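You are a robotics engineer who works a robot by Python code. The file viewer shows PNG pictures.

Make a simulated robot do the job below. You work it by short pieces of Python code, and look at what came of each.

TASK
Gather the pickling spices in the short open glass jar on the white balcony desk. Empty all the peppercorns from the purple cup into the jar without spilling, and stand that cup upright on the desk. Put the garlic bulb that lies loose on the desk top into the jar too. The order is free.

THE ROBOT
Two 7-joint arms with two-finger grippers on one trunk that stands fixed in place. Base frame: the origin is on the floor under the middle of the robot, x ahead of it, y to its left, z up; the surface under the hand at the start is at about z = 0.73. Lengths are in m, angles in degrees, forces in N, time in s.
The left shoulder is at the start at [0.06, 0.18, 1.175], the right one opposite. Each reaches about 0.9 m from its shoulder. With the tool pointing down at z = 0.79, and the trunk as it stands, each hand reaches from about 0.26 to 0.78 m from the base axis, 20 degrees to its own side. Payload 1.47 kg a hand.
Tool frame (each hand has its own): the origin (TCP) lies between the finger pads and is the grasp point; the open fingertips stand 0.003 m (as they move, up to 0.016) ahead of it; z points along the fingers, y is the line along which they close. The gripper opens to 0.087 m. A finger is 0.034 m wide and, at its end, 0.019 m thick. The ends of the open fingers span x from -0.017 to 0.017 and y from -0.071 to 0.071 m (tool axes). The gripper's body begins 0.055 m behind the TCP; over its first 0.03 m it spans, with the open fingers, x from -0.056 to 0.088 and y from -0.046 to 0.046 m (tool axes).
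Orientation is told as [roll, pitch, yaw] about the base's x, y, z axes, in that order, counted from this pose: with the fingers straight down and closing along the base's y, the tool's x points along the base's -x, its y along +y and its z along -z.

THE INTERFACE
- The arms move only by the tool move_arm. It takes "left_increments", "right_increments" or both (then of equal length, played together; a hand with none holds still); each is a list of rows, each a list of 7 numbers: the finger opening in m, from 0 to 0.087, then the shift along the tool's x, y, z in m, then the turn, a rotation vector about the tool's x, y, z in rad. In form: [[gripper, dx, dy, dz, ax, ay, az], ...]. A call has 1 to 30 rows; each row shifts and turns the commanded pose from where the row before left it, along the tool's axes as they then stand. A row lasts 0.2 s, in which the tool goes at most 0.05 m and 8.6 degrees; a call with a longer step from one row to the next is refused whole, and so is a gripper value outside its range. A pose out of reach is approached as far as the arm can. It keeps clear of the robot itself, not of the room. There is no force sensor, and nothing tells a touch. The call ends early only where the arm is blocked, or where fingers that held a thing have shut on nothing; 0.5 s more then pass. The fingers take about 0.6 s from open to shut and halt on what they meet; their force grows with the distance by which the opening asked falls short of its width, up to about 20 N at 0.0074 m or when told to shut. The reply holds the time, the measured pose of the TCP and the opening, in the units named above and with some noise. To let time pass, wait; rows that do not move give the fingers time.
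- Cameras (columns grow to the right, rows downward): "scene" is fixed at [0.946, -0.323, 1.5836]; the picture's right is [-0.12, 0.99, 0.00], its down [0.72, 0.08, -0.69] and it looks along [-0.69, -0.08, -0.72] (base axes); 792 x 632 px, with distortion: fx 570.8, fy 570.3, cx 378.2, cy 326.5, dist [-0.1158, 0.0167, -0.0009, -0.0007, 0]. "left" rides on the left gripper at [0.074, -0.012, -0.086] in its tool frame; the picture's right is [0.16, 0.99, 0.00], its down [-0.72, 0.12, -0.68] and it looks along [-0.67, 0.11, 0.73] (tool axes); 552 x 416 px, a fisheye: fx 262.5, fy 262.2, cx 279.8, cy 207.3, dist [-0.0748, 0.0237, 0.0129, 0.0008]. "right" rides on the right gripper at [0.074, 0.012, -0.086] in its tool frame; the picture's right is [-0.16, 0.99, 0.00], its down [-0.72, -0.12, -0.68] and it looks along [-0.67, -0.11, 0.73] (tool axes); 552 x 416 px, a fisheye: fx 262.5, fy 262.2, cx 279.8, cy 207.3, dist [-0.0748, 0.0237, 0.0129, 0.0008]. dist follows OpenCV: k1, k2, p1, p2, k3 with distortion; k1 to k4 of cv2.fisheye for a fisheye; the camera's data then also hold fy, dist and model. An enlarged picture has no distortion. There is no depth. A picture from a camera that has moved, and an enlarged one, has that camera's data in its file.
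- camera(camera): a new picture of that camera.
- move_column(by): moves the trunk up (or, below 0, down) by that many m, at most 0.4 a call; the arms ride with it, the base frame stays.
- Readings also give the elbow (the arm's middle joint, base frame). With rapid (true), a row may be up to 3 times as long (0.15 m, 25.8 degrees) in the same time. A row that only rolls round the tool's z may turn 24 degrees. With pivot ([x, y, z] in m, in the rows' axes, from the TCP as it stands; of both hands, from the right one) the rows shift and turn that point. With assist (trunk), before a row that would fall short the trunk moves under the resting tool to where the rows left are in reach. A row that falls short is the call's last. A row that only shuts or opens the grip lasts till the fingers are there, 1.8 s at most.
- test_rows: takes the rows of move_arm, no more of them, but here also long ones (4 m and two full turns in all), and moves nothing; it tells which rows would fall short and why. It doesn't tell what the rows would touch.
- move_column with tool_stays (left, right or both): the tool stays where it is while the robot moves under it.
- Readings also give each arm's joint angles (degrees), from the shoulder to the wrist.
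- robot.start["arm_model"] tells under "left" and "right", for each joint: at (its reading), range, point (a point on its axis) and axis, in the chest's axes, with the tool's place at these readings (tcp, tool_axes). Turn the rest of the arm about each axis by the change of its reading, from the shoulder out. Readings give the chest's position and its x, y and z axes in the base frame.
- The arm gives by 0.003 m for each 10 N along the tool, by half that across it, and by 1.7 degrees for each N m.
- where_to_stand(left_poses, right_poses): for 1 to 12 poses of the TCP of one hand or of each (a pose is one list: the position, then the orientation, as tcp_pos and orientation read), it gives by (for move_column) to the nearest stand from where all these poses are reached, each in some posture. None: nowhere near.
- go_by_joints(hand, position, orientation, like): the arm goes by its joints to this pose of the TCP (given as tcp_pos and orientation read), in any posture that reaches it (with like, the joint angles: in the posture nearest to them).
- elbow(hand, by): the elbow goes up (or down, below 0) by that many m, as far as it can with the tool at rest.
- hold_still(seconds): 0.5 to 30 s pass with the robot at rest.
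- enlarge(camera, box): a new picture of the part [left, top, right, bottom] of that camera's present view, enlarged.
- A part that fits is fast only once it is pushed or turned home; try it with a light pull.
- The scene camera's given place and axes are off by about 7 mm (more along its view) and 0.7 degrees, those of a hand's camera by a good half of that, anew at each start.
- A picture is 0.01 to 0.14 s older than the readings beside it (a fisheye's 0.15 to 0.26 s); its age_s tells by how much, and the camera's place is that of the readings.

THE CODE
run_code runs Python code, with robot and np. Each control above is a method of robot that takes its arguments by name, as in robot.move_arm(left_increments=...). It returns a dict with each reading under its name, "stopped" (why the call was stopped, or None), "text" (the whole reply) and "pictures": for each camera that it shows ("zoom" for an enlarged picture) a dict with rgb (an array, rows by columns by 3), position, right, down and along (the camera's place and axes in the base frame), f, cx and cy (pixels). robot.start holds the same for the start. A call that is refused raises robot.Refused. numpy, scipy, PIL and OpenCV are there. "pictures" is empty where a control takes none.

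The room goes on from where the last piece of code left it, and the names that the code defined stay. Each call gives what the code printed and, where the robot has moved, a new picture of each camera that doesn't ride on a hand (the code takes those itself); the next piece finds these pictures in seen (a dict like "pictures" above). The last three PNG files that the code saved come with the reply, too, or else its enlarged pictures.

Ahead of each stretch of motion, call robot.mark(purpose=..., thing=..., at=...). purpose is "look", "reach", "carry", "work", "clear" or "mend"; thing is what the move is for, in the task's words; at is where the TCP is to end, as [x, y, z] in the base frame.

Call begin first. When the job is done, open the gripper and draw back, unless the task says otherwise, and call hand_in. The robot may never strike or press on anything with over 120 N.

Request:
begin()

```text
The code runs in /workdir/runs/start0.
time: 0.0
left_tcp_pos: [0.5337, -0.0558, 1.1321]
left_orientation: [0.1, 0.0, 0.0]
left_opening: 0.0868
left_joint angles: [-30.5, 40.9, -0.8, 89.7, -19.2, 61.1, 40.9]
left_elbow: [0.2913, 0.1399, 1.4568]
right_tcp_pos: [0.4184, -0.4886, 1.1961]
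right_orientation: [-0.1, 0.0, 0.0]
right_opening: 0.0868
right_joint angles: [30.0, 7.5, -1.2, 97.1, -18.6, 65.8, -24.9]
right_elbow: [0.134, -0.3395, 1.4939]
trunk travel left (down, up): [-0.174, 0.056]
chest position: [0.0312, 0.0004, 1.1737]
chest axes: [[1.0, -0.0004, 0.0], [0.0004, 1.0, 0.0], [0.0, 0.0, 1.0]]
at 0 s; pictures: scene
```

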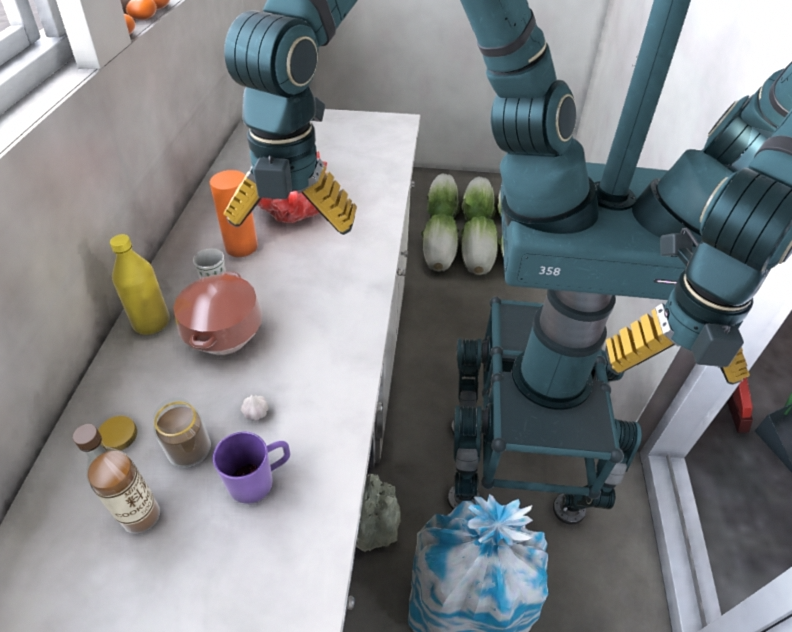

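```python
import cv2, json
from PIL import Image
print(robot.start.keys())
print(robot.start['arm_model'])
p=robot.start['pictures']['scene']; print({k:v for k,v in p.items() if k!='rgb'})
z=robot.enlarge(camera='scene',box=[60,360,320,560])
Z1=z['pictures']['zoom']; print({k:v for k,v in Z1.items() if k!='rgb'}, Z1['rgb'].shape)
Image.fromarray(Z1['rgb']).save('z1.png')
r=robot.camera(camera='right'); R0=r['pictures']['right']; Image.fromarray(R0['rgb']).save('r0.png'); print({k:v for k,v in R0.items() if k!='rgb'})
r=robot.camera(camera='left'); L0=r['pictures']['left']; Image.fromarray(L0['rgb']).save('l0.png')
```

```text
dict_keys(['stopped', 'text', 'time', 'left_tcp_pos', 'left_orientation', 'left_opening', 'left_joint angles', 'left_elbow', 'right_tcp_pos', 'right_orientation', 'right_opening', 'right_joint angles', 'right_elbow', 'trunk travel left (down, up)', 'chest position', 'chest axes', 'pictures', 'arm_model'])
{'left': {'at': [-30.5, 40.93, -0.85, 89.67, -19.23, 61.07, 40.89], 'range': [[-129.0, 129.0], [-84.0, 118.0], [-147.0, 147.0], [2.0, 147.0], [-164.0, 164.0], [-115.0, 115.0], [-172.0, 172.0]], 'point': [[0.03, 0.1229, -0.1556], [0.03, 0.1797, 0.0], [0.0916, 0.1739, 0.09], [0.2602, 0.1388, 0.2815], [0.3524, 0.0753, 0.2605], [0.5035, -0.0557, 0.15], [0.5035, -0.0557, 0.08]], 'axis': [[0.0, 0.3429, 0.9394], [0.5076, 0.8094, -0.2954], [-0.5645, 0.0534, -0.8237], [0.498, 0.8179, -0.2883], [-0.6615, 0.5732, 0.4836], [0.6549, 0.7558, 0.0], [-0.0001, 0.0001, 1.0]], 'slides': [False, False, False, False, False, False, False], 'tcp': [0.5035, -0.0557, -0.0424], 'tool_axes': [[-1.0, 0.0004, -0.0001], [0.0004, 1.0, -0.0001], [0.0001, -0.0001, -1.0]]}, 'right': {'at': [30.01, 7.5, -1.18, 97.13, -18.58, 65.84, -24.9], 'range': [[-129.0, 129.0], [-84.0, 118.0],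 [-147.0, 147.0], [2.0, 147.0], [-164.0, 164.0], [-115.0, 115.0], [-172.0, 172.0]], 'point': [[0.03, -0.1229, -0.1556], [0.03, -0.1797, 0.0], [0.0424, -0.2235, 0.0993], [0.103, -0.3422, 0.3197], [0.2001, -0.4005, 0.3081], [0.3892, -0.4883, 0.2146], [0.3892, -0.4883, 0.1446]], 'axis': [[0.0, 0.3429, -0.9394], [0.5001, 0.8134, 0.2969], [0.1131, -0.4013, 0.909], [0.5177, 0.8046, 0.2909], [0.8275, -0.3844, -0.4093], [0.4214, 0.9069, 0.0001], [0.0001, 0.0001, -1.0]], 'slides': [False, False, False, False, False, False, False], 'tcp': [0.3892, -0.4883, 0.0222], 'tool_axes': [[-1.0, 0.0004, -0.0001], [0.0004, 1.0, 0.0001], [0.0001, 0.0001, -1.0]]}}
{'position': array([ 0.946 , -0.323 ,  1.5836]), 'right': array([-0.1171,  0.9931,  0.    ]), 'down': array([ 0.7152,  0.0844, -0.6938]), 'along': array([-0.689 , -0.0813, -0.7202]), 'f': 570.8, 'cx': 378.2, 'cy': 326.5, 'fy': 570.3, 'dist': array([-0.1158,  0.0167, -0.0009, -0.0007,  0.    ]), 'model': 'radial', 'age_s': 0.089}
{'position': array([ 0.946 , -0.323 ,  1.5836]), 'right': array([-0.1171,  0.9931,  0.    ]), 'down': array([ 0.7152,  0.0844, -0.6938]), 'along': array([-0.689 , -0.0813, -0.7202]), 'f': 1620.3, 'cx': 957.4, 'cy': -83.9, 'age_s': 0.089} (632, 792, 3)
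{'position': array([ 0.3449, -0.4764,  1.2842]), 'right': array([0.1598, 0.9871, 0.0014]), 'down': array([ 0.7229, -0.118 ,  0.6807]), 'along': array([ 0.6722, -0.1078, -0.7325]), 'f': 262.5, 'cx': 279.8, 'cy': 207.3, 'fy': 262.2, 'dist': array([-0.0748,  0.0237,  0.0129,  0.0008]), 'model': 'fisheye', 'age_s': 0.232}
at 0 s; pictures: z1.png, r0.png, l0.png
```

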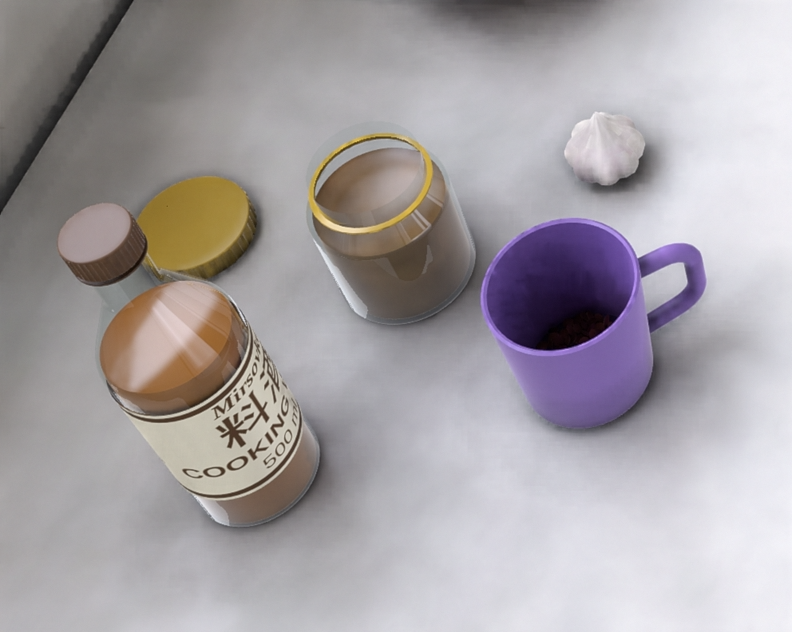

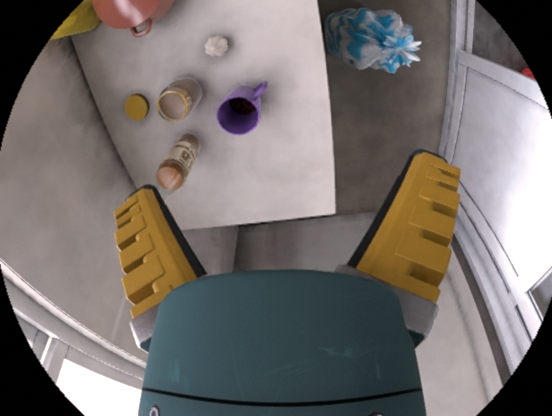

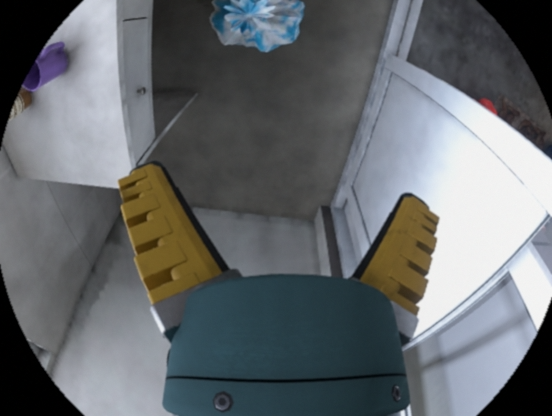

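```python
from scipy.spatial.transform import Rotation as Rot
from scipy.optimize import least_squares
def ray(P,u,v):
    pt=np.array([[[u,v]]],float)
    K=np.array([[P['f'],0,P['cx']],[0,P.get('fy',P['f']),P['cy']],[0,0,1]])
    m=P.get('model')
    if m=='fisheye': n=cv2.fisheye.undistortPoints(pt,K,np.array(P['dist'],float))[0,0]
    elif m is not None and 'dist' in P: n=cv2.undistortPoints(pt,K,np.array(P['dist'],float))[0,0]
    else: n=[(u-P['cx'])/P['f'],(v-P['cy'])/P.get('fy',P['f'])]
    d=n[0]*P['right']+n[1]*P['down']+P['along']
    return np.array(P['position']),d/np.linalg.norm(d)
def proj(P,X):
    X=np.atleast_2d(X)-P['position']
    c=np.stack([X@P['right'],X@P['down'],X@P['along']],1)
    K=np.array([[P['f'],0,P['cx']],[0,P.get('fy',P['f']),P['cy']],[0,0,1]])
    m=P.get('model')
    if m=='fisheye': return cv2.fisheye.projectPoints(c[None],np.zeros(3),np.zeros(3),K,np.array(P['dist'],float))[0][0]
    if m is not None and 'dist' in P: return cv2.projectPoints(c,np.zeros(3),np.zeros(3),K,np.array(P['dist'],float))[0][:,0]
    return c[:,:2]/c[:,2:]*[K[0,0],K[1,1]]+[P['cx'],P['cy']]
def onz(P,u,v,z):
    o,d=ray(P,u,v); return o+d*(z-o[2])/d[2]
def tri(obs):
    A=np.zeros((3,3));b=np.zeros(3);rs=[]
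    for P,u,v in obs:
        o,d=ray(P,u,v);M=np.eye(3)-np.outer(d,d);A+=M;b+=M@o;rs.append((o,M))
    X=np.linalg.solve(A,b);return X,[float(np.linalg.norm(M@(X-o))) for o,M in rs]
def zoom(cam,box,name):
    Z=robot.enlarge(camera=cam,box=box)['pictures']['zoom'];Image.fromarray(Z['rgb']).save(name);return Z
ZR=zoom('right',[130,15,290,150],'zr.png')
ZS=zoom('scene',[140,385,300,512],'zs.png')
ZL=zoom('left',[0,25,110,125],'zl.png')
print(ZR['rgb'].shape)
```

```text
(552, 552, 3)
at 0 s; pictures: zr.png, zs.png, zl.png
```

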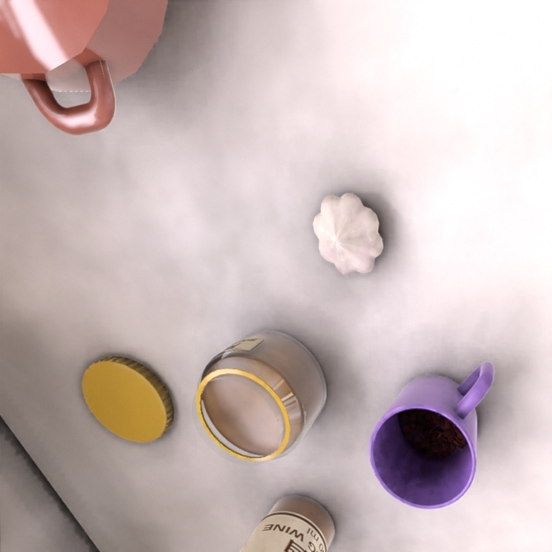

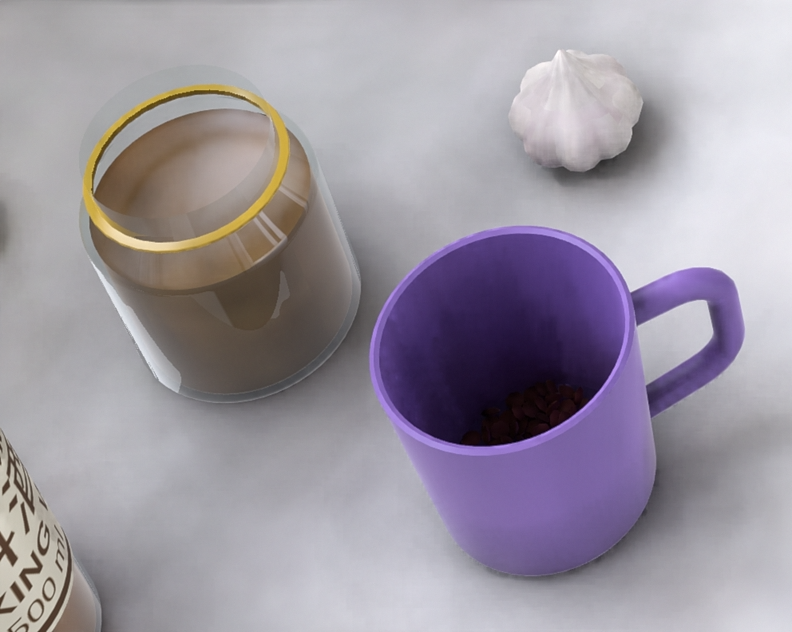

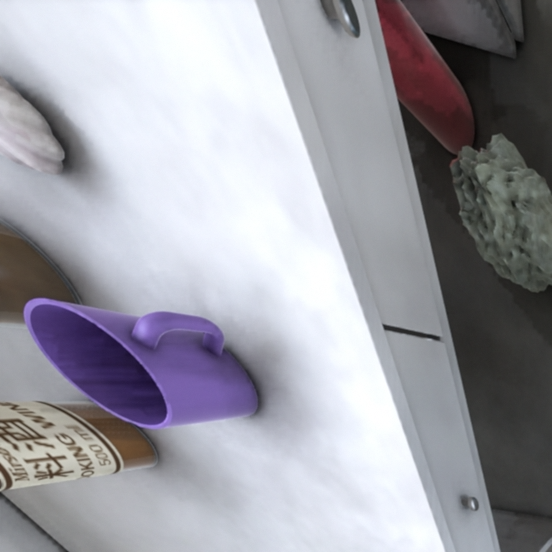

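```python
def circ(c,r,n=180):
    t=np.linspace(0,2*np.pi,n,endpoint=False);return np.stack([c[0]+r*np.cos(t),c[1]+r*np.sin(t),np.full(n,c[2])],1)
def fitcircle(obs,x0,fixz=None):
    def res(x):
        z=x[2] if fixz is None else fixz
        out=[]
        for P,pts in obs:
            for u,v in pts:
                X=onz(P,u,v,z);out.append(np.hypot(X[0]-x[0],X[1]-x[1])-x[3])
        if fixz is not None: out.append(x[2]-fixz)
        return out
    s=least_squares(res,x0);return s.x.round(4),np.abs(s.fun).max().round(4)
cupS=[(371,355),(525,226),(635,320),(482,456),(590,245),(440,250),(400,421),(600,403)]
cupR=[(371,452),(418,408),(476,465),(428,508),(385,488),(458,425)]
cupL=[(24,310),(42,298),(170,415),(155,429),(75,386),(126,344)]
print('cup',fitcircle([(ZS,cupS),(ZR,cupR)],[0.5,-0.55,0.83,0.04]))
print('cup3',fitcircle([(ZS,cupS),(ZR,cupR),(ZL,cupL)],[0.5,-0.55,0.83,0.04]))
jarS=[(83,190),(210,85),(290,148),(162,252),(120,120),(255,215)]
jarR=[(196,405),(235,368),(291,425),(252,461)]
print('jar',fitcircle([(ZS,jarS),(ZR,jarR)],[0.5,-0.6,0.83,0.04]))
print('garlic tip',tri([(ZS,563,51),(ZR,337,238)]))
print('garlic ctr',tri([(ZS,576,113),(ZR,348,233)]))
lidS=[(138,218),(208,177),(250,210),(175,267)];lidR=[(82,385),(110,360),(167,415),(140,442)]
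print('lid',fitcircle([(Z1,lidS),(ZR,lidR)],[0.5,-0.7,0.75,0.04]))
print('bottle cap',tri([(Z1,95,233),(R0,170,178)]))
print('handle top corner',tri([(ZS,708,282),(ZR,487,372),(ZL,146,331)]))
S0=robot.start['pictures']['scene']
for n,u,v in [('edge',343,631),('edge',419,115),('back',0,523),('back',240,120)]: print(n,onz(S0,u,v,0.73))
for n,u,v in [('corner',335,213),('corner',185,229),('edge',318,0)]: print(n,onz(R0,u,v,0.73))
```

```text
cup (array([ 0.5197, -0.5832,  0.8316,  0.0408]), np.float64(0.0014))
cup3 (array([ 0.5232, -0.5817,  0.8244,  0.0417]), np.float64(0.0122))
jar (array([ 0.5664, -0.3155,  1.371 ,  0.2712]), np.float64(0.0081))
garlic tip (array([ 0.37776103, -0.60954537,  0.7898903 ]), [0.0013576752635175641, 0.0013576752635174973])
garlic ctr (array([ 0.37871521, -0.61045073,  0.75264522]), [0.001295499597324695, 0.0012954995973246733])
lid (array([ 0.4598, -0.8416,  0.7545,  0.0331]), np.float64(0.0026))
bottle cap (array([ 0.57993275, -0.74633991,  0.92586931]), [0.02683648047974698, 0.02683648047974697])
handle top corner (array([ 0.48407553, -0.52598908,  0.8118798 ]), [0.004290753537247521, 0.014000145750913944, 0.01542470759239822])
edge [ 0.7253277  -0.39860832  0.73      ]
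edge [-0.85320335 -0.39900436  0.73      ]
back [ 0.64772731 -0.9826149   0.73      ]
back [-0.75604071 -0.98214741  0.73      ]
corner [ 0.90320542 -0.39832245  0.73      ]
corner [ 0.9000269  -0.88468138  0.73      ]
edge [ 0.31493265 -0.3945767   0.73      ]
at 0 s; pictures: none, as the robot has not moved
```

```python
def fitcircle(obs,x0,fixz=None):
    def res(x):
        z=x[2] if fixz is None else fixz
        out=[]
        for P,pts in obs:
            for u,v in pts:
                X=onz(P,u,v,z);out.append((np.hypot(X[0]-x[0],X[1]-x[1])-x[3])/np.linalg.norm(X-P['position'])*0.7)
        if fixz is not None: out.append(x[2]-fixz)
        return out
    s=least_squares(res,x0,x_scale=0.01);return s.x.round(4),np.abs(s.fun).max().round(4)
print('cup',fitcircle([(ZS,cupS),(ZR,cupR)],[0.52,-0.58,0.83,0.04]))
print('jar',fitcircle([(ZS,jarS),(ZR,jarR)],[0.47,-0.7,0.83,0.035]))
for z in (0.725,0.73,0.735,0.74):
    print(z,'cupbase',fitcircle([(ZS,[(480,562),(510,574),(545,575),(590,560),(630,528),(654,485)])],[0.52,-0.58,z,0.04],z))
    print(z,'jarbase',fitcircle([(ZS,[(170,392),(215,403),(270,394),(320,362),(352,322),(361,285)]),(ZR,[(275,331),(310,350),(327,390)])],[0.47,-0.7,z,0.04],z))
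ZJ=zoom('right',[148,68,212,132],'zj.png')
ZC=zoom('right',[208,75,278,145],'zc.png')
ZJS=zoom('scene',[135,390,235,470],'zjs.png')
```

```text
cup (array([ 0.5198, -0.5827,  0.8317,  0.0405]), np.float64(0.0016))
jar (array([ 0.4668, -0.7074,  0.8287,  0.0338]), np.float64(0.0014))
0.725 cupbase (array([ 0.5106, -0.5901,  0.725 ,  0.0376]), np.float64(0.0002))
0.725 jarbase (array([ 0.4658, -0.7087,  0.725 ,  0.0343]), np.float64(0.005))
0.73 cupbase (array([ 0.5132, -0.5886,  0.73  ,  0.0374]), np.float64(0.0002))
0.73 jarbase (array([ 0.4661, -0.7082,  0.73  ,  0.0357]), np.float64(0.004))
0.735 cupbase (array([ 0.5157, -0.587 ,  0.735 ,  0.0372]), np.float64(0.0002))
0.735 jarbase (array([ 0.4664, -0.7079,  0.735 ,  0.0372]), np.float64(0.0031))
0.74 cupbase (array([ 0.5182, -0.5855,  0.74  ,  0.0369]), np.float64(0.0002))
0.74 jarbase (array([ 0.4668, -0.7077,  0.74  ,  0.0389]), np.float64(0.0023))
at 0 s; pictures: zj.png, zc.png, zjs.png
```

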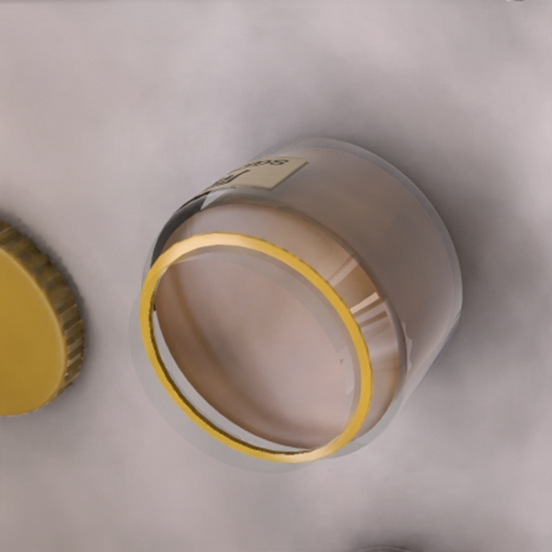

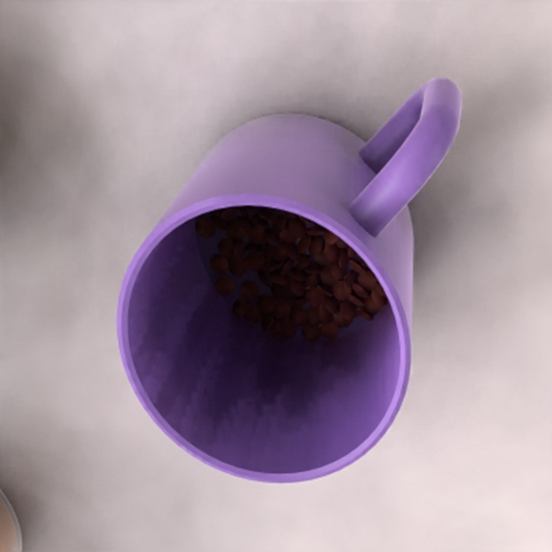

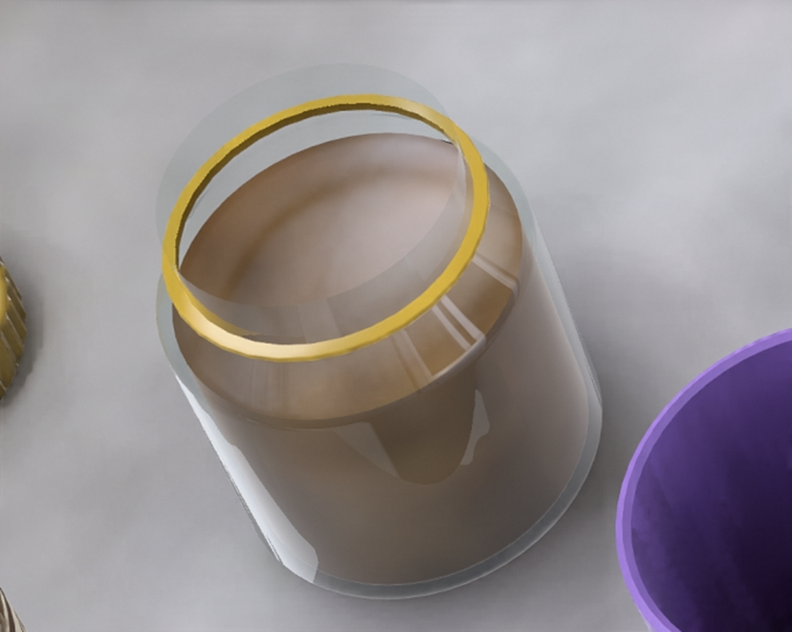

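```python
ZG=zoom('scene',[205,120,375,250],'zg.png')
ZG2=zoom('scene',[590,220,792,400],'zg2.png')
ZH=zoom('left',[18,35,80,97],'zh.png')
```

```text
at 0 s; pictures: zg.png, zg2.png, zh.png
```

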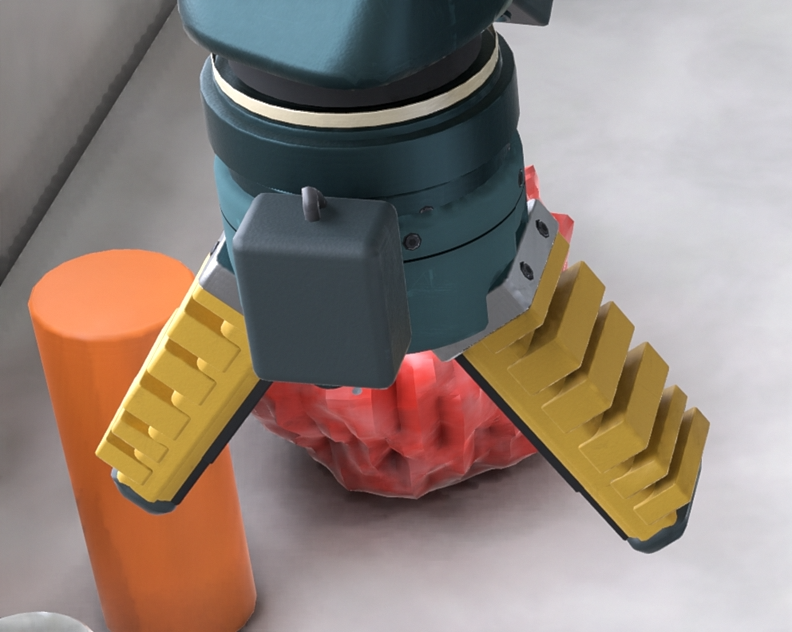

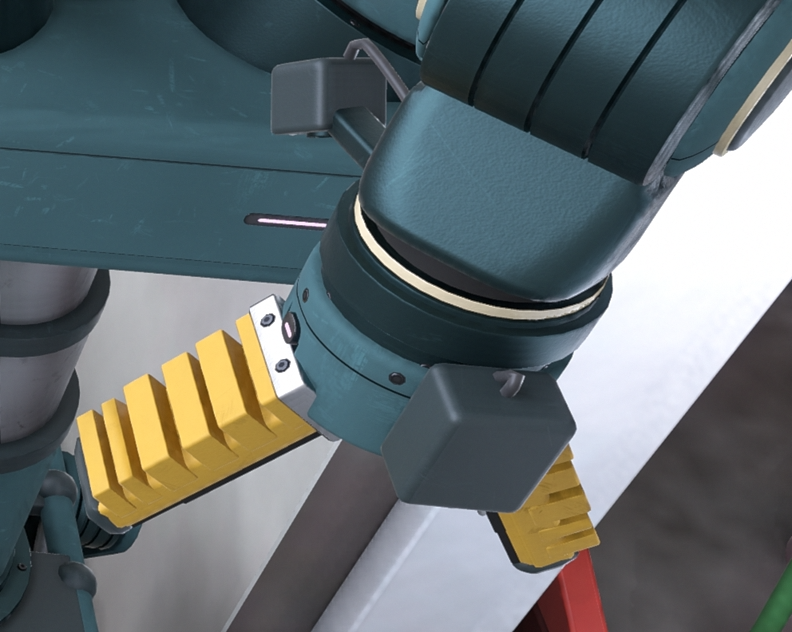

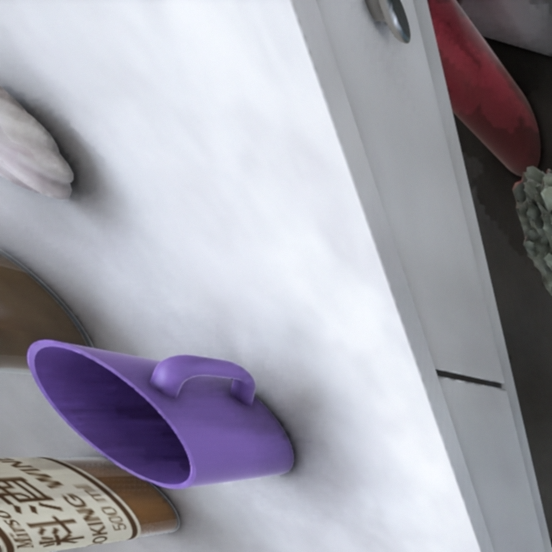

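```python
ZHS=zoom('scene',[205,422,315,510],'zhs.png')
ZP=zoom('scene',[90,160,370,385],'zp.png')
ZGR=zoom('right',[187,16,247,76],'zgr.png')
```

```text
at 0 s; pictures: zhs.png, zp.png, zgr.png
```

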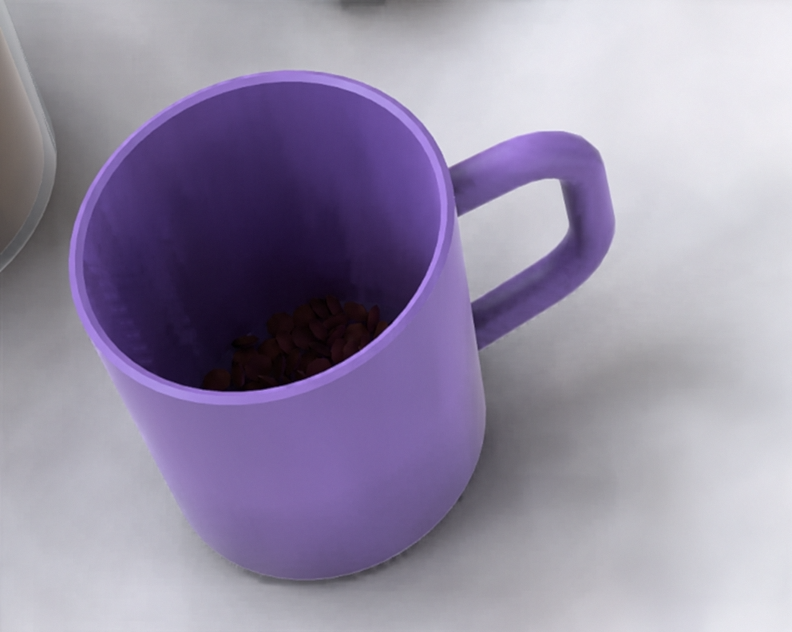

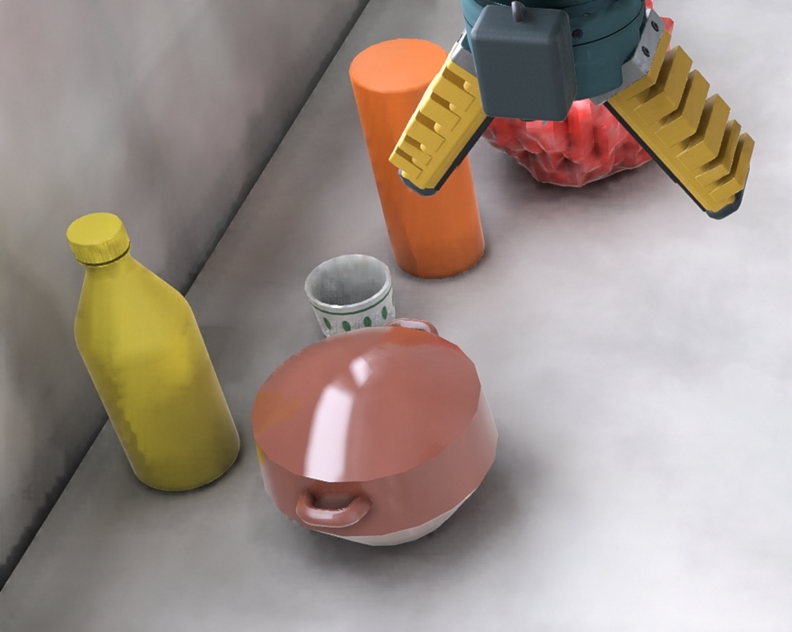

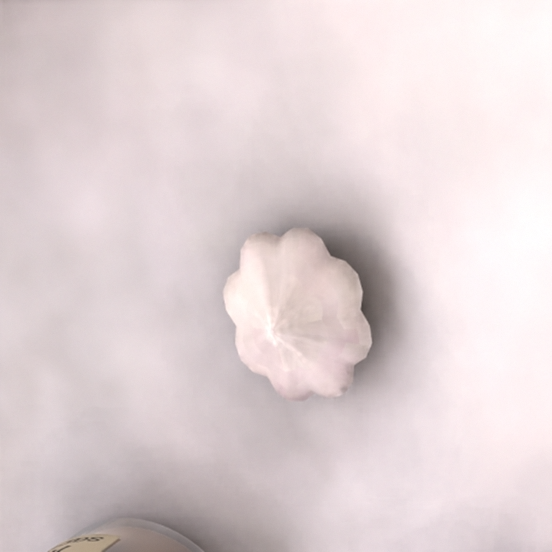

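```python
cupS2=[(69,265),(290,70),(457,212),(228,405),(120,160),(400,110),(110,355),(400,330)]
cupR2=[(117,325),(245,193),(411,350),(283,483),(150,235),(365,252),(165,432),(380,435)]
print('cup',fitcircle([(ZHS,cupS2),(ZC,cupR2)],[0.52,-0.58,0.83,0.04]))
jarS2=[(163,255),(360,95),(489,195),(290,361),(220,150),(430,308)]
jarR2=[(140,310),(220,232),(372,378),(290,463),(320,278),(190,415)]
print('jar ring',fitcircle([(ZJS,jarS2),(ZJ,jarR2)],[0.47,-0.7,0.83,0.035]))
topS=[(155,210),(180,140),(250,83),(340,63),(410,80)]
topR=[(128,330),(150,390),(200,445),(275,471)]
for z in (0.833,0.836,0.839,0.842): print('jar top',fitcircle([(ZJS,topS),(ZJ,topR)],[0.47,-0.7,z,0.035],z))
print('handle top root',tri([(ZHS,445,195),(ZC,367,216)]))
print('handle top corner',tri([(ZHS,572,158),(ZC,441,112)]))
print('handle low corner',tri([(ZHS,588,243),(ZC,437,92)]))
def onplane(P,u,v,p0,n):
    o,d=ray(P,u,v);return o+d*((p0-o)@n)/(d@n)
c=np.array([0.5198,-0.5827,0])
for az in (116,120,124):
    h=np.array([np.cos(np.radians(az)),np.sin(np.radians(az)),0]);n=np.cross([0,0,1],h)
    print(az)
    for u,v in [(455,190),(530,157),(565,156),(584,175),(592,225),(580,258),(476,326)]:
        X=onplane(ZHS,u,v,c,n);print('  ',round((X-c)@h,4),round(X[2],4),proj(ZC,X).round(0),proj(ZH,X).round(0))
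# garlic outline at z=.755
for P,pts in [(ZGR,[(223,293),(250,235),(300,227),(357,272),(372,338),(345,394),(300,400),(238,355)]),(ZS,[(509,118),(643,105)])]:
    print(np.array([onz(P,u,v,0.755) for u,v in pts]).round(4))
ZB=zoom('right',[140,125,215,200],'zb.png')
print('pot handle',tri([(ZP,330,517),(ZR,78,120)]))
print('pot top',[fitcircle([(ZP,[(252,420),(380,327),(482,385),(330,483),(430,455)])],[0.2,-0.7,z,0.09],z) for z in (0.82,0.85)])
print('bottle base',fitcircle([(Z1,[(205,512),(240,527),(285,512),(315,478),(319,450)])],[0.58,-0.73,0.737,0.03],0.737))
```

```text
cup (array([ 0.5192, -0.5834,  0.8301,  0.0413]), np.float64(0.0012))
jar ring (array([ 0.4669, -0.7074,  0.8286,  0.0334]), np.float64(0.0014))
jar top (array([ 0.4651, -0.7075,  0.833 ,  0.0363]), np.float64(0.0034))
jar top (array([ 0.4654, -0.7075,  0.836 ,  0.0344]), np.float64(0.003))
jar top (array([ 0.4657, -0.7075,  0.839 ,  0.0327]), np.float64(0.0027))
jar top (array([ 0.466 , -0.7074,  0.842 ,  0.0311]), np.float64(0.0025))
handle top root (array([ 0.49484167, -0.55067388,  0.81245658]), [0.002157730929664646, 0.002157730929664727])
handle top corner (array([ 0.47497715, -0.52666247,  0.80107753]), [0.002971743115351578, 0.002971743115351415])
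handle low corner (array([ 0.47781477, -0.52807266,  0.76841072]), [0.0010797635428659925, 0.0010797635428660454])
116
   0.0402 0.8274 [[376. 263.]] [[113. 374.]]
   0.0576 0.8317 [[425. 231.]] [[120. 362.]]
   0.0651 0.8282 [[448. 210.]] [[133. 358.]]
   0.0683 0.8187 [[458. 191.]] [[152. 359.]]
   0.0677 0.7978 [[459. 167.]] [[186. 363.]]
   0.0634 0.7858 [[449. 163.]] [[201. 368.]]
   0.037 0.7705 [[382. 199.]] [[202. 384.]]
120
   0.0403 0.8231 [[371. 249.]] [[116. 369.]]
   0.0579 0.8256 [[417. 210.]] [[123. 355.]]
   0.0654 0.8212 [[439. 186.]] [[136. 351.]]
   0.0687 0.8113 [[449. 166.]] [[156. 351.]]
   0.068 0.7903 [[450. 144.]] [[189. 356.]]
   0.0637 0.7787 [[441. 141.]] [[204. 361.]]
   0.0371 0.7662 [[377. 187.]] [[203. 381.]]
124
   0.0405 0.8188 [[366. 235.]] [[118. 364.]]
   0.0584 0.8194 [[410. 189.]] [[126. 348.]]
   0.0661 0.8142 [[430. 163.]] [[140. 343.]]
   0.0694 0.8038 [[440. 142.]] [[160. 343.]]
   0.0687 0.7827 [[442. 120.]] [[193. 349.]]
   0.0644 0.7715 [[433. 119.]] [[207. 355.]]
   0.0373 0.762 [[373. 175.]] [[205. 377.]]
[[ 0.3692 -0.6315  0.755 ]
 [ 0.3563 -0.6167  0.755 ]
 [ 0.3569 -0.5997  0.755 ]
 [ 0.3711 -0.585   0.755 ]
 [ 0.3891 -0.5858  0.755 ]
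 [ 0.4031 -0.6003  0.755 ]
 [ 0.4022 -0.6166  0.755 ]
 [ 0.3863 -0.6332  0.755 ]]
[[ 0.3854 -0.6353  0.755 ]
 [ 0.3737 -0.587   0.755 ]]
pot handle (array([ 0.30045514, -0.72262977,  0.82388664]), [0.00131665280223389, 0.0013166528022336363])
pot top [(array([ 0.1852, -0.7347,  0.82  ,  0.0804]), np.float64(0.0016)), (array([ 0.2151, -0.7185,  0.85  ,  0.0772]), np.float64(0.0016))]
bottle base (array([ 0.5972, -0.7482,  0.737 ,  0.0321]), np.float64(0.0003))
at 0 s; pictures: zb.png
```

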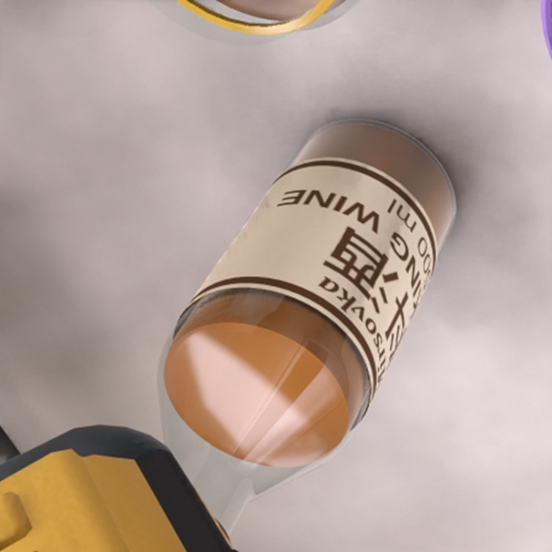

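```python
from scipy.spatial.transform import Slerp
RB=np.diag([-1.,1,-1]);Zv=np.array([0,0,1.])
def o2R(o): return Rot.from_euler('xyz',o,degrees=True).as_matrix()@RB
def R2o(R): return Rot.from_matrix(R@RB.T).as_euler('xyz',degrees=True)
def azv(a): return np.array([np.cos(np.radians(a)),np.sin(np.radians(a)),0])
def rv(axis,deg): return Rot.from_rotvec(np.array(axis)/np.linalg.norm(axis)*np.radians(deg)).as_matrix()
def graspR(haz,phi):
    h=azv(haz);f=np.radians(phi)
    z=-h*np.cos(f)-Zv*np.sin(f);x=-h*np.sin(f)+Zv*np.cos(f)
    return np.stack([x,np.cross(z,x),z],1)
def torows(p,R,poses):
    rows=[]
    for g,p2,R2 in poses:
        rows.append([float(g)]+[float(v) for v in R.T@(p2-p)]+[float(v) for v in Rot.from_matrix(R.T@R2).as_rotvec()]);p,R=p2,R2
    return rows
def stats(rows):
    a=np.array(rows);return len(a),np.linalg.norm(a[:,1:4],axis=1).max().round(4),np.degrees(np.linalg.norm(a[:,4:],axis=1).max()).round(2)
AM=robot.start['arm_model']['right'];CH=np.array(robot.start['chest position'])
def fk(q,ch=None):
    ch=CH if ch is None else ch
    R=np.eye(3);t=np.zeros(3);pts=[]
    for i in range(7):
        a=np.array(AM['axis'][i]);p0=np.array(AM['point'][i]);pts.append(R@p0+t+ch)
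        Ri=rv(a,q[i]-AM['at'][i]);t=R@(p0-Ri@p0)+t;R=R@Ri
    return R@np.array(AM['tcp'])+t+ch,R@np.array(AM['tool_axes']).T,pts
lo,hi=np.array(AM['range']).T
def ik(p,R,q0,ch=None):
    def res(q):
        a,B,_=fk(q,ch);return np.r_[(a-p)*10,Rot.from_matrix(B.T@R).as_rotvec()*2,np.radians(q-q0)*0.05]
    s=least_squares(res,np.clip(q0,lo+.01,hi-.01),bounds=(lo,hi));return s.x,np.linalg.norm(s.fun[:6])
def ease(n,r=0.25):
    t=(np.arange(n)+.5)/n;v=np.minimum(1,np.minimum(t,1-t)/r);return np.cumsum(v)/v.sum()
p0=np.array(robot.start['right_tcp_pos']);Rs=o2R([0,0,0])
cup=np.array([0.5195,-0.583,0.831]);jar=np.array([0.4669,-0.7074,0.840])
HAZ=126;PHI=20
Rg=graspR(HAZ,PHI);pg=np.r_[cup[:2],0.803]+0.066*azv(HAZ);ppre=pg-0.05*Rg[:,2]+0.005*Zv
def bez(P,s):
    P=[np.array(x,float) for x in P]
    while len(P)>1:P=[a*(1-s)+b*s for a,b in zip(P,P[1:])]
    return P[0]
sl=Slerp([0,1],Rot.from_matrix([Rs,Rg]))
poses=[(0.087-(0.087-0.05)*min(1,s*1.3),bez([p0,ppre-0.05*Rg[:,2]+0.07*Zv,ppre],s),sl(s).as_matrix()) for s in ease(22)]
rows=torows(p0,Rs,poses);print(stats(rows))
print(robot.test_rows(right_increments=rows)['text'])
q=np.array(AM['at'])
for g,p,R in poses:
    q,e=ik(p,R,q);print(q.round(0),round(e,3),fk(q)[2][3].round(2),fk(q)[2][5].round(2))
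def pourpose(theta,lip,haz,lip_t):
    R=rv(-azv(haz),theta)@graspR(haz,PHI);return lip-R@lip_t,R
lip_t=Rg.T@(cup+0.04*azv(HAZ+90)-pg)
more=[(0.05,pg,Rg),(0,pg+0.1*Zv,Rg)]+[(0,)+pourpose(th,jar+0.008*Zv-0.012*azv(HAZ+90),HAZ,lip_t) for th in (60,90,115,135)]
for g,p,R in more:
    q,e=ik(p,R,q);print(p.round(3),q.round(0),round(e,3),fk(q)[2][3].round(2),fk(q)[2][5].round(3))
print(robot.test_rows(right_increments=torows(p0,Rs,poses+more))['text'])
```

```text
(22, np.float64(0.0305), np.float64(8.24))
every row is in reach
[ 30.   7.  -1.  98. -19.  65. -25.] 0.0 [ 0.13 -0.34  1.49] [ 0.42 -0.49  1.39]
[ 30.   8.  -1.  99. -21.  64. -25.] 0.0 [ 0.14 -0.34  1.49] [ 0.42 -0.48  1.38]
[ 29.   9.  -1. 101. -24.  62. -25.] 0.0 [ 0.14 -0.34  1.49] [ 0.42 -0.47  1.36]
[ 28.  10.  -1. 104. -29.  58. -25.] 0.0 [ 0.15 -0.35  1.49] [ 0.43 -0.46  1.34]
[ 27.  12.  -2. 107. -36.  55. -23.] 0.0 [ 0.16 -0.35  1.48] [ 0.43 -0.44  1.31]
[ 25.  15.  -3. 111. -45.  51. -20.] 0.0 [ 0.18 -0.35  1.48] [ 0.44 -0.42  1.28]
[ 23.  18.  -4. 114. -55.  48. -16.] 0.001 [ 0.19 -0.35  1.47] [ 0.44 -0.41  1.24]
[ 21.  21.  -6. 116. -66.  46. -11.] 0.001 [ 0.22 -0.35  1.46] [ 0.44 -0.39  1.21]
[ 19.  25.  -8. 118. -77.  45.  -5.] 0.001 [ 0.24 -0.35  1.45] [ 0.44 -0.37  1.17]
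[ 18.  29.  -9. 120. -88.  45.   1.] 0.001 [ 0.26 -0.35  1.43] [ 0.43 -0.36  1.14]
[ 17.  34. -11. 121. -99.  47.   7.] 0.001 [ 0.28 -0.35  1.41] [ 0.43 -0.35  1.11]
[  17.   38.  -12.  122. -109.   50.   11.] 0.001 [ 0.3  -0.35  1.39] [ 0.42 -0.34  1.08]
[  17.   43.  -13.  122. -117.   54.   14.] 0.0 [ 0.32 -0.34  1.37] [ 0.41 -0.33  1.05]
[  17.   48.  -14.  122. -125.   58.   16.] 0.0 [ 0.34 -0.34  1.35] [ 0.4  -0.32  1.02]
[  17.   52.  -16.  122. -131.   62.   16.] 0.0 [ 0.35 -0.34  1.32] [ 0.39 -0.32  0.99]
[  17.   56.  -18.  121. -137.   66.   16.] 0.0 [ 0.37 -0.34  1.3 ] [ 0.38 -0.32  0.96]
[  16.   61.  -21.  120. -143.   70.   16.] 0.0 [ 0.38 -0.33  1.28] [ 0.37 -0.33  0.94]
[  16.   64.  -23.  119. -147.   73.   15.] 0.0 [ 0.39 -0.33  1.26] [ 0.36 -0.33  0.92]
[  16.   66.  -25.  118. -150.   75.   14.] 0.0 [ 0.39 -0.32  1.24] [ 0.36 -0.34  0.91]
[  16.   68.  -26.  117. -153.   76.   13.] 0.0 [ 0.39 -0.32  1.23] [ 0.35 -0.34  0.9 ]
[  16.   69.  -27.  116. -154.   77.   12.] 0.0 [ 0.39 -0.32  1.23] [ 0.35 -0.34  0.89]
[  16.   69.  -27.  116. -154.   77.   12.] 0.0 [ 0.39 -0.32  1.22] [ 0.35 -0.35  0.89]
[ 0.481 -0.53   0.803] [  20.   72.  -28.  106. -156.   71.   11.] 0.0 [ 0.39 -0.33  1.2 ] [ 0.374 -0.383  0.869]
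[ 0.481 -0.53   0.903] [  14.   57.  -31.  118. -158.   68.    8.] 0.0 [ 0.37 -0.33  1.3 ] [ 0.374 -0.383  0.969]
[ 0.474 -0.621  0.869] [   9.   95.  -72.  102. -164.   77.  118.] 0.012 [ 0.41 -0.25  1.1 ] [ 0.322 -0.507  0.9  ]
[ 0.46  -0.63   0.888] [  16.   89.  -65.  100. -164.   89.  138.] 0.001 [ 0.4  -0.3   1.12] [ 0.301 -0.523  0.888]
[ 0.445 -0.642  0.896] [  22.   84.  -57.   97. -163.   97.  154.] 0.0 [ 0.39 -0.34  1.13] [ 0.29  -0.531  0.868]
[ 0.431 -0.652  0.896] [  27.   82.  -50.   95. -162.  101.  167.] 0.0 [ 0.37 -0.37  1.13] [ 0.287 -0.533  0.85 ]
right hand would fall short: row 25 (row 25: joint 5 at its end (1 is at the shoulder); short by 0.07 m and 43.0 degrees; another posture of the arm reaches the last pose; with assist the robot looks for a place from which the rows are in reach)
at 0 s; pictures: scene
```

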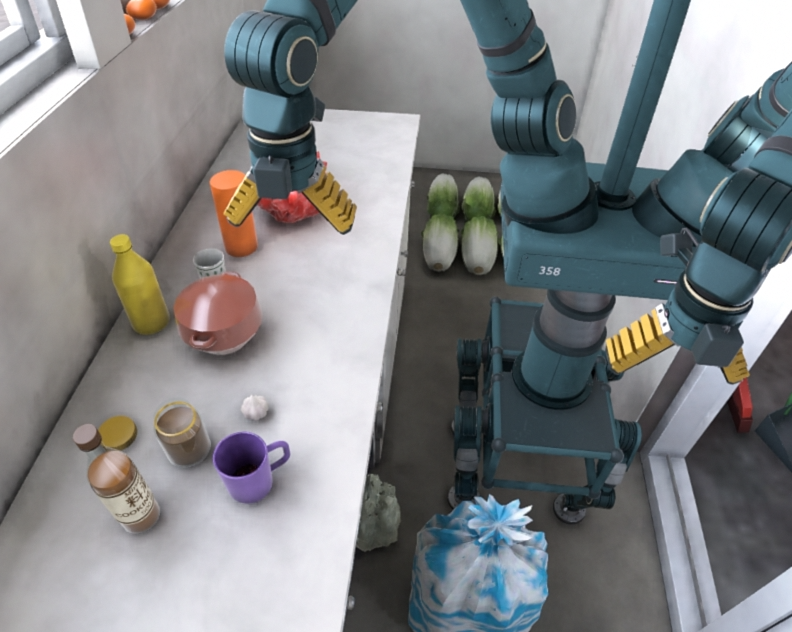

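```python
def ik3(p,R,q0,j3,ch=None):
    def res(q):
        a,B,_=fk(q,ch);return np.r_[(a-p)*10,Rot.from_matrix(B.T@R).as_rotvec()*2,np.radians(q[2]-j3)]
    s=least_squares(res,q0);return s.x,np.linalg.norm(s.fun[:6])
for j3 in (-50,-35,-20,-10,0,10,25):
    print(j3)
    for p,R in [(ppre,Rg),(pg,Rg),more[1][1:],more[2][1:],more[-1][1:]]:
        q,e=ik3(p,R,np.array([25,65,j3,110,15,-72,-160.]),j3);print('   ',q.round(0),round(e,3),fk(q)[2][3].round(2))
q0=np.array(AM['at']);q1,_=ik3(ppre,Rg,np.array([25,65,0,110,15,-72,-160.]),-10)
ps=[(0.06,)+fk(q0+(q1-q0)*s)[:2] for s in ease(20)]
for g,p,R in ps: print(p.round(3),R[:,2].round(2))
print(robot.test_rows(right_increments=torows(p0,Rs,ps+more))['text'])
```

```text
-50
    [  -4.   86.  -50.  116.   33.  -64. -142.] 0.0 [ 0.43 -0.18  1.18]
    [   2.   86.  -50.  106.   31.  -60. -146.] 0.0 [ 0.42 -0.22  1.16]
    [  -1.   68.  -50.  118.   24.  -60. -152.] 0.0 [ 0.41 -0.24  1.27]
    [ 20.  74. -50. 102.   1. -80. -87.] 0.0 [ 0.39 -0.35  1.19]
    [  28.   81.  -50.   95.   17. -101.  -13.] 0.0 [ 0.37 -0.37  1.14]
-35
    [   9.   74.  -35.  116.   28.  -74. -160.] 0.0 [ 0.41 -0.28  1.22]
    [  14.   75.  -35.  106.   26.  -68. -163.] 0.0 [ 0.41 -0.3   1.2 ]
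    [  10.   59.  -35.  118.   23.  -66. -168.] 0.0 [ 0.38 -0.31  1.3 ]
    [  31.   66.  -35.  102.   -7.  -80. -101.] 0.0 [ 0.35 -0.4   1.22]
    [  37.   73.  -35.   95.    2. -104.  -27.] 0.0 [ 0.33 -0.43  1.17]
-20
    [  23.   67.  -20.  116.   23.  -80. -174.] 0.0 [ 0.38 -0.36  1.23]
    [  26.   69.  -20.  106.   21.  -74. -176.] 0.0 [ 0.37 -0.37  1.21]
    [  23.   53.  -20.  118.   21.  -71. -180.] 0.0 [ 0.35 -0.37  1.31]
    [  42.   61.  -20.  102.  -13.  -78. -113.] 0.0 [ 0.3  -0.45  1.23]
    [  48.   68.  -20.   95.  -11. -103.  -40.] 0.0 [ 0.29 -0.47  1.18]
-10
    [  32.   65.  -10.  116.   19.  -84. -183.] 0.0 [ 0.35 -0.4   1.22]
    [  35.   67.  -10.  106.   17.  -77. -185.] 0.0 [ 0.34 -0.41  1.2 ]
    [  31.   52.  -10.  118.   19.  -74. -188.] 0.0 [ 0.32 -0.4   1.3 ]
    [  49.   59.  -10.  102.  -17.  -76. -121.] 0.0 [ 0.27 -0.47  1.23]
    [  55.   66.  -10.   95.  -19. -101.  -47.] 0.0 [ 0.25 -0.49  1.18]
0
    [  42.   64.    0.  116.   15.  -86. -192.] 0.0 [ 0.32 -0.44  1.22]
    [  43.   66.   -0.  106.   13.  -79. -193.] 0.0 [ 0.31 -0.44  1.2 ]
    [  40.   51.    0.  118.   17.  -76. -195.] 0.0 [ 0.3  -0.43  1.29]
    [  57.   58.   -0.  102.  -20.  -74. -128.] 0.0 [ 0.24 -0.49  1.23]
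    [ 63.  65.   0.  95. -26. -98. -54.] 0.0 [ 0.22 -0.51  1.18]
10
    [  51.   65.   10.  116.   10.  -88. -200.] 0.0 [ 0.28 -0.47  1.2 ]
    [  52.   67.   10.  106.    9.  -81. -202.] 0.0 [ 0.28 -0.47  1.18]
    [  49.   52.   10.  118.   15.  -78. -202.] 0.0 [ 0.27 -0.46  1.28]
    [  65.   59.   10.  102.  -24.  -71. -135.] 0.0 [ 0.21 -0.51  1.22]
    [ 71.  66.  10.  95. -33. -94. -60.] 0.0 [ 0.18 -0.52  1.17]
25
    [  65.   69.   25.  116.    3.  -90. -215.] 0.0 [ 0.23 -0.51  1.16]
    [  65.   71.   25.  106.    2.  -82. -215.] 0.0 [ 0.23 -0.5   1.15]
    [  61.   55.   25.  118.   11.  -80. -213.] 0.0 [ 0.23 -0.5   1.25]
    [  76.   62.   25.  102.  -28.  -66. -145.] 0.0 [ 0.16 -0.53  1.2 ]
    [ 82.  69.  25.  95. -43. -87. -69.] 0.0 [ 0.13 -0.54  1.15]
[ 0.424 -0.488  1.192] [ 0.01  0.   -1.  ]
[ 0.433 -0.488  1.181] [ 0.04  0.   -1.  ]
[ 0.449 -0.487  1.162] [ 0.09  0.   -1.  ]
[ 0.469 -0.486  1.137] [ 0.15  0.01 -0.99]
[ 0.493 -0.485  1.106] [ 0.24  0.   -0.97]
[ 0.515 -0.484  1.072] [ 0.32 -0.01 -0.95]
[ 0.533 -0.483  1.04 ] [ 0.4  -0.04 -0.92]
[ 0.547 -0.483  1.009] [ 0.46 -0.08 -0.88]
[ 0.556 -0.485  0.98 ] [ 0.52 -0.13 -0.84]
[ 0.56  -0.487  0.952] [ 0.57 -0.19 -0.8 ]
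[ 0.559 -0.489  0.926] [ 0.6  -0.26 -0.76]
[ 0.553 -0.492  0.902] [ 0.62 -0.34 -0.71]
[ 0.543 -0.495  0.881] [ 0.62 -0.42 -0.66]
[ 0.528 -0.497  0.862] [ 0.62 -0.51 -0.6 ]
[ 0.51  -0.498  0.847] [ 0.61 -0.59 -0.54]
[ 0.491 -0.497  0.837] [ 0.59 -0.66 -0.47]
[ 0.475 -0.496  0.83 ] [ 0.57 -0.71 -0.42]
[ 0.463 -0.494  0.827] [ 0.56 -0.74 -0.38]
[ 0.456 -0.492  0.826] [ 0.55 -0.75 -0.35]
[ 0.453 -0.492  0.825] [ 0.55 -0.76 -0.34]
every row is in reach
at 0 s; pictures: scene
```

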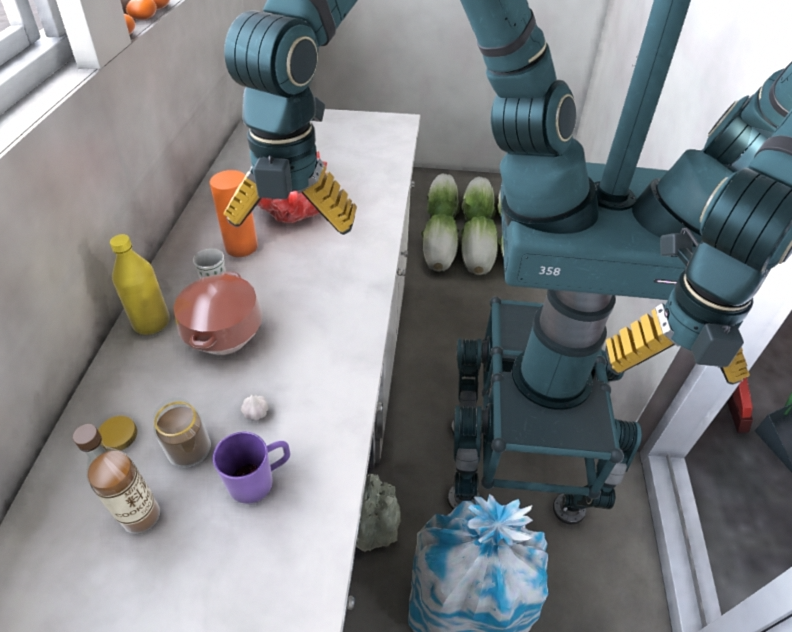

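```python
def wristpath(q0,q1,posf,ss,ch=None):
    out=[];qs=[]
    for s in ss:
        qq=q0+(q1-q0)*s;p=posf(s)
        def res(x):
            q=qq.copy();q[[0,1,3]]=x;return fk(q,ch)[0]-p
        qq[[0,1,3]]=least_squares(res,qq[[0,1,3]]).x
        out.append((p,fk(qq,ch)[1]));qs.append(qq)
    return out,qs
def orth(R): return Rot.from_matrix(R).as_matrix()
for j3 in (0,-10,-20,-30,-40):
    q1,_=ik3(ppre,Rg,np.array([25,65,j3,110,15,-72,-160.]),j3)
    ss=ease(22,0.2)
    pp,qs=wristpath(q0,q1,lambda s:bez([p0,ppre-0.03*Rg[:,2]+0.10*Zv,ppre],s),ss)
    poses=[(0.087-0.037*min(1,s*1.3),p,orth(R)) for s,(p,R) in zip(ss,pp)];poses[-1]=(0.05,ppre,Rg)
    rows=torows(p0,Rs,poses)
    print(j3,stats(rows),robot.test_rows(right_increments=torows(p0,Rs,poses+more))['text'])
    q=q0.copy();tr=[]
    for g,p,R in poses:
        q,e=ik(p,R,q);tr.append(q)
    print(np.array(tr)[::2][:,[2,4,5,6]].round(0).T)
```

```text
0 (22, np.float64(0.0274), np.float64(11.0)) every row is in reach
[[  -1.   -1.   -0.    3.    4.  -10.  -21.  -29.  -35.  -38.  -40.]
 [ -18.  -17.  -13.  -11.  -16.  -18.  -13.   -5.    6.   20.   29.]
 [  65.   57.   42.   24.    7.  -11.  -28.  -45.  -58.  -67.  -70.]
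 [ -26.  -35.  -51.  -69.  -79.  -90. -106. -121. -134. -146. -154.]]
-10 (22, np.float64(0.0274), np.float64(11.54)) every row is in reach
[[  -1.   -1.   -0.    2.    2.  -14.  -27.  -36.  -42.  -46.  -47.]
 [ -18.  -16.  -13.  -11.  -17.  -18.  -12.   -4.    8.   22.   31.]
 [  65.   57.   42.   25.    8.   -9.  -27.  -42.  -55.  -63.  -66.]
 [ -26.  -34.  -50.  -65.  -74.  -84.  -99. -113. -125. -137. -145.]]
-20 (22, np.float64(0.0274), np.float64(12.14)) every row is in reach
[[  -1.   -1.   -1.    2.    0.  -18.  -33.  -42.  -49.  -53.  -54.]
 [ -18.  -16.  -13.  -11.  -17.  -19.  -12.   -3.    9.   23.   32.]
 [  65.   57.   43.   26.   10.   -8.  -24.  -39.  -51.  -57.  -60.]
 [ -26.  -33.  -48.  -62.  -69.  -77.  -91. -103. -115. -127. -135.]]
-30 (22, np.float64(0.0274), np.float64(12.85)) every row is in reach
[[  -1.   -1.   -1.    1.   -1.  -22.  -38.  -48.  -55.  -60.  -62.]
 [ -18.  -16.  -13.  -11.  -18.  -21.  -13.   -4.    8.   23.   32.]
 [  65.   58.   43.   27.   11.   -5.  -22.  -35.  -46.  -52.  -53.]
 [ -26.  -33.  -46.  -59.  -64.  -69.  -82.  -93. -104. -116. -123.]]
-40 (22, np.float64(0.0274), np.float64(13.71)) every row is in reach
[[  -1.   -1.   -1.    1.   -2.  -24.  -42.  -53.  -61.  -66.  -68.]
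 [ -18.  -16.  -13.  -11.  -18.  -23.  -16.   -6.    6.   21.   30.]
 [  65.   58.   44.   29.   14.   -3.  -18.  -31.  -41.  -46.  -47.]
 [ -26.  -32.  -44.  -55.  -58.  -61.  -71.  -81.  -92. -102. -109.]]
at 0 s; pictures: scene
```

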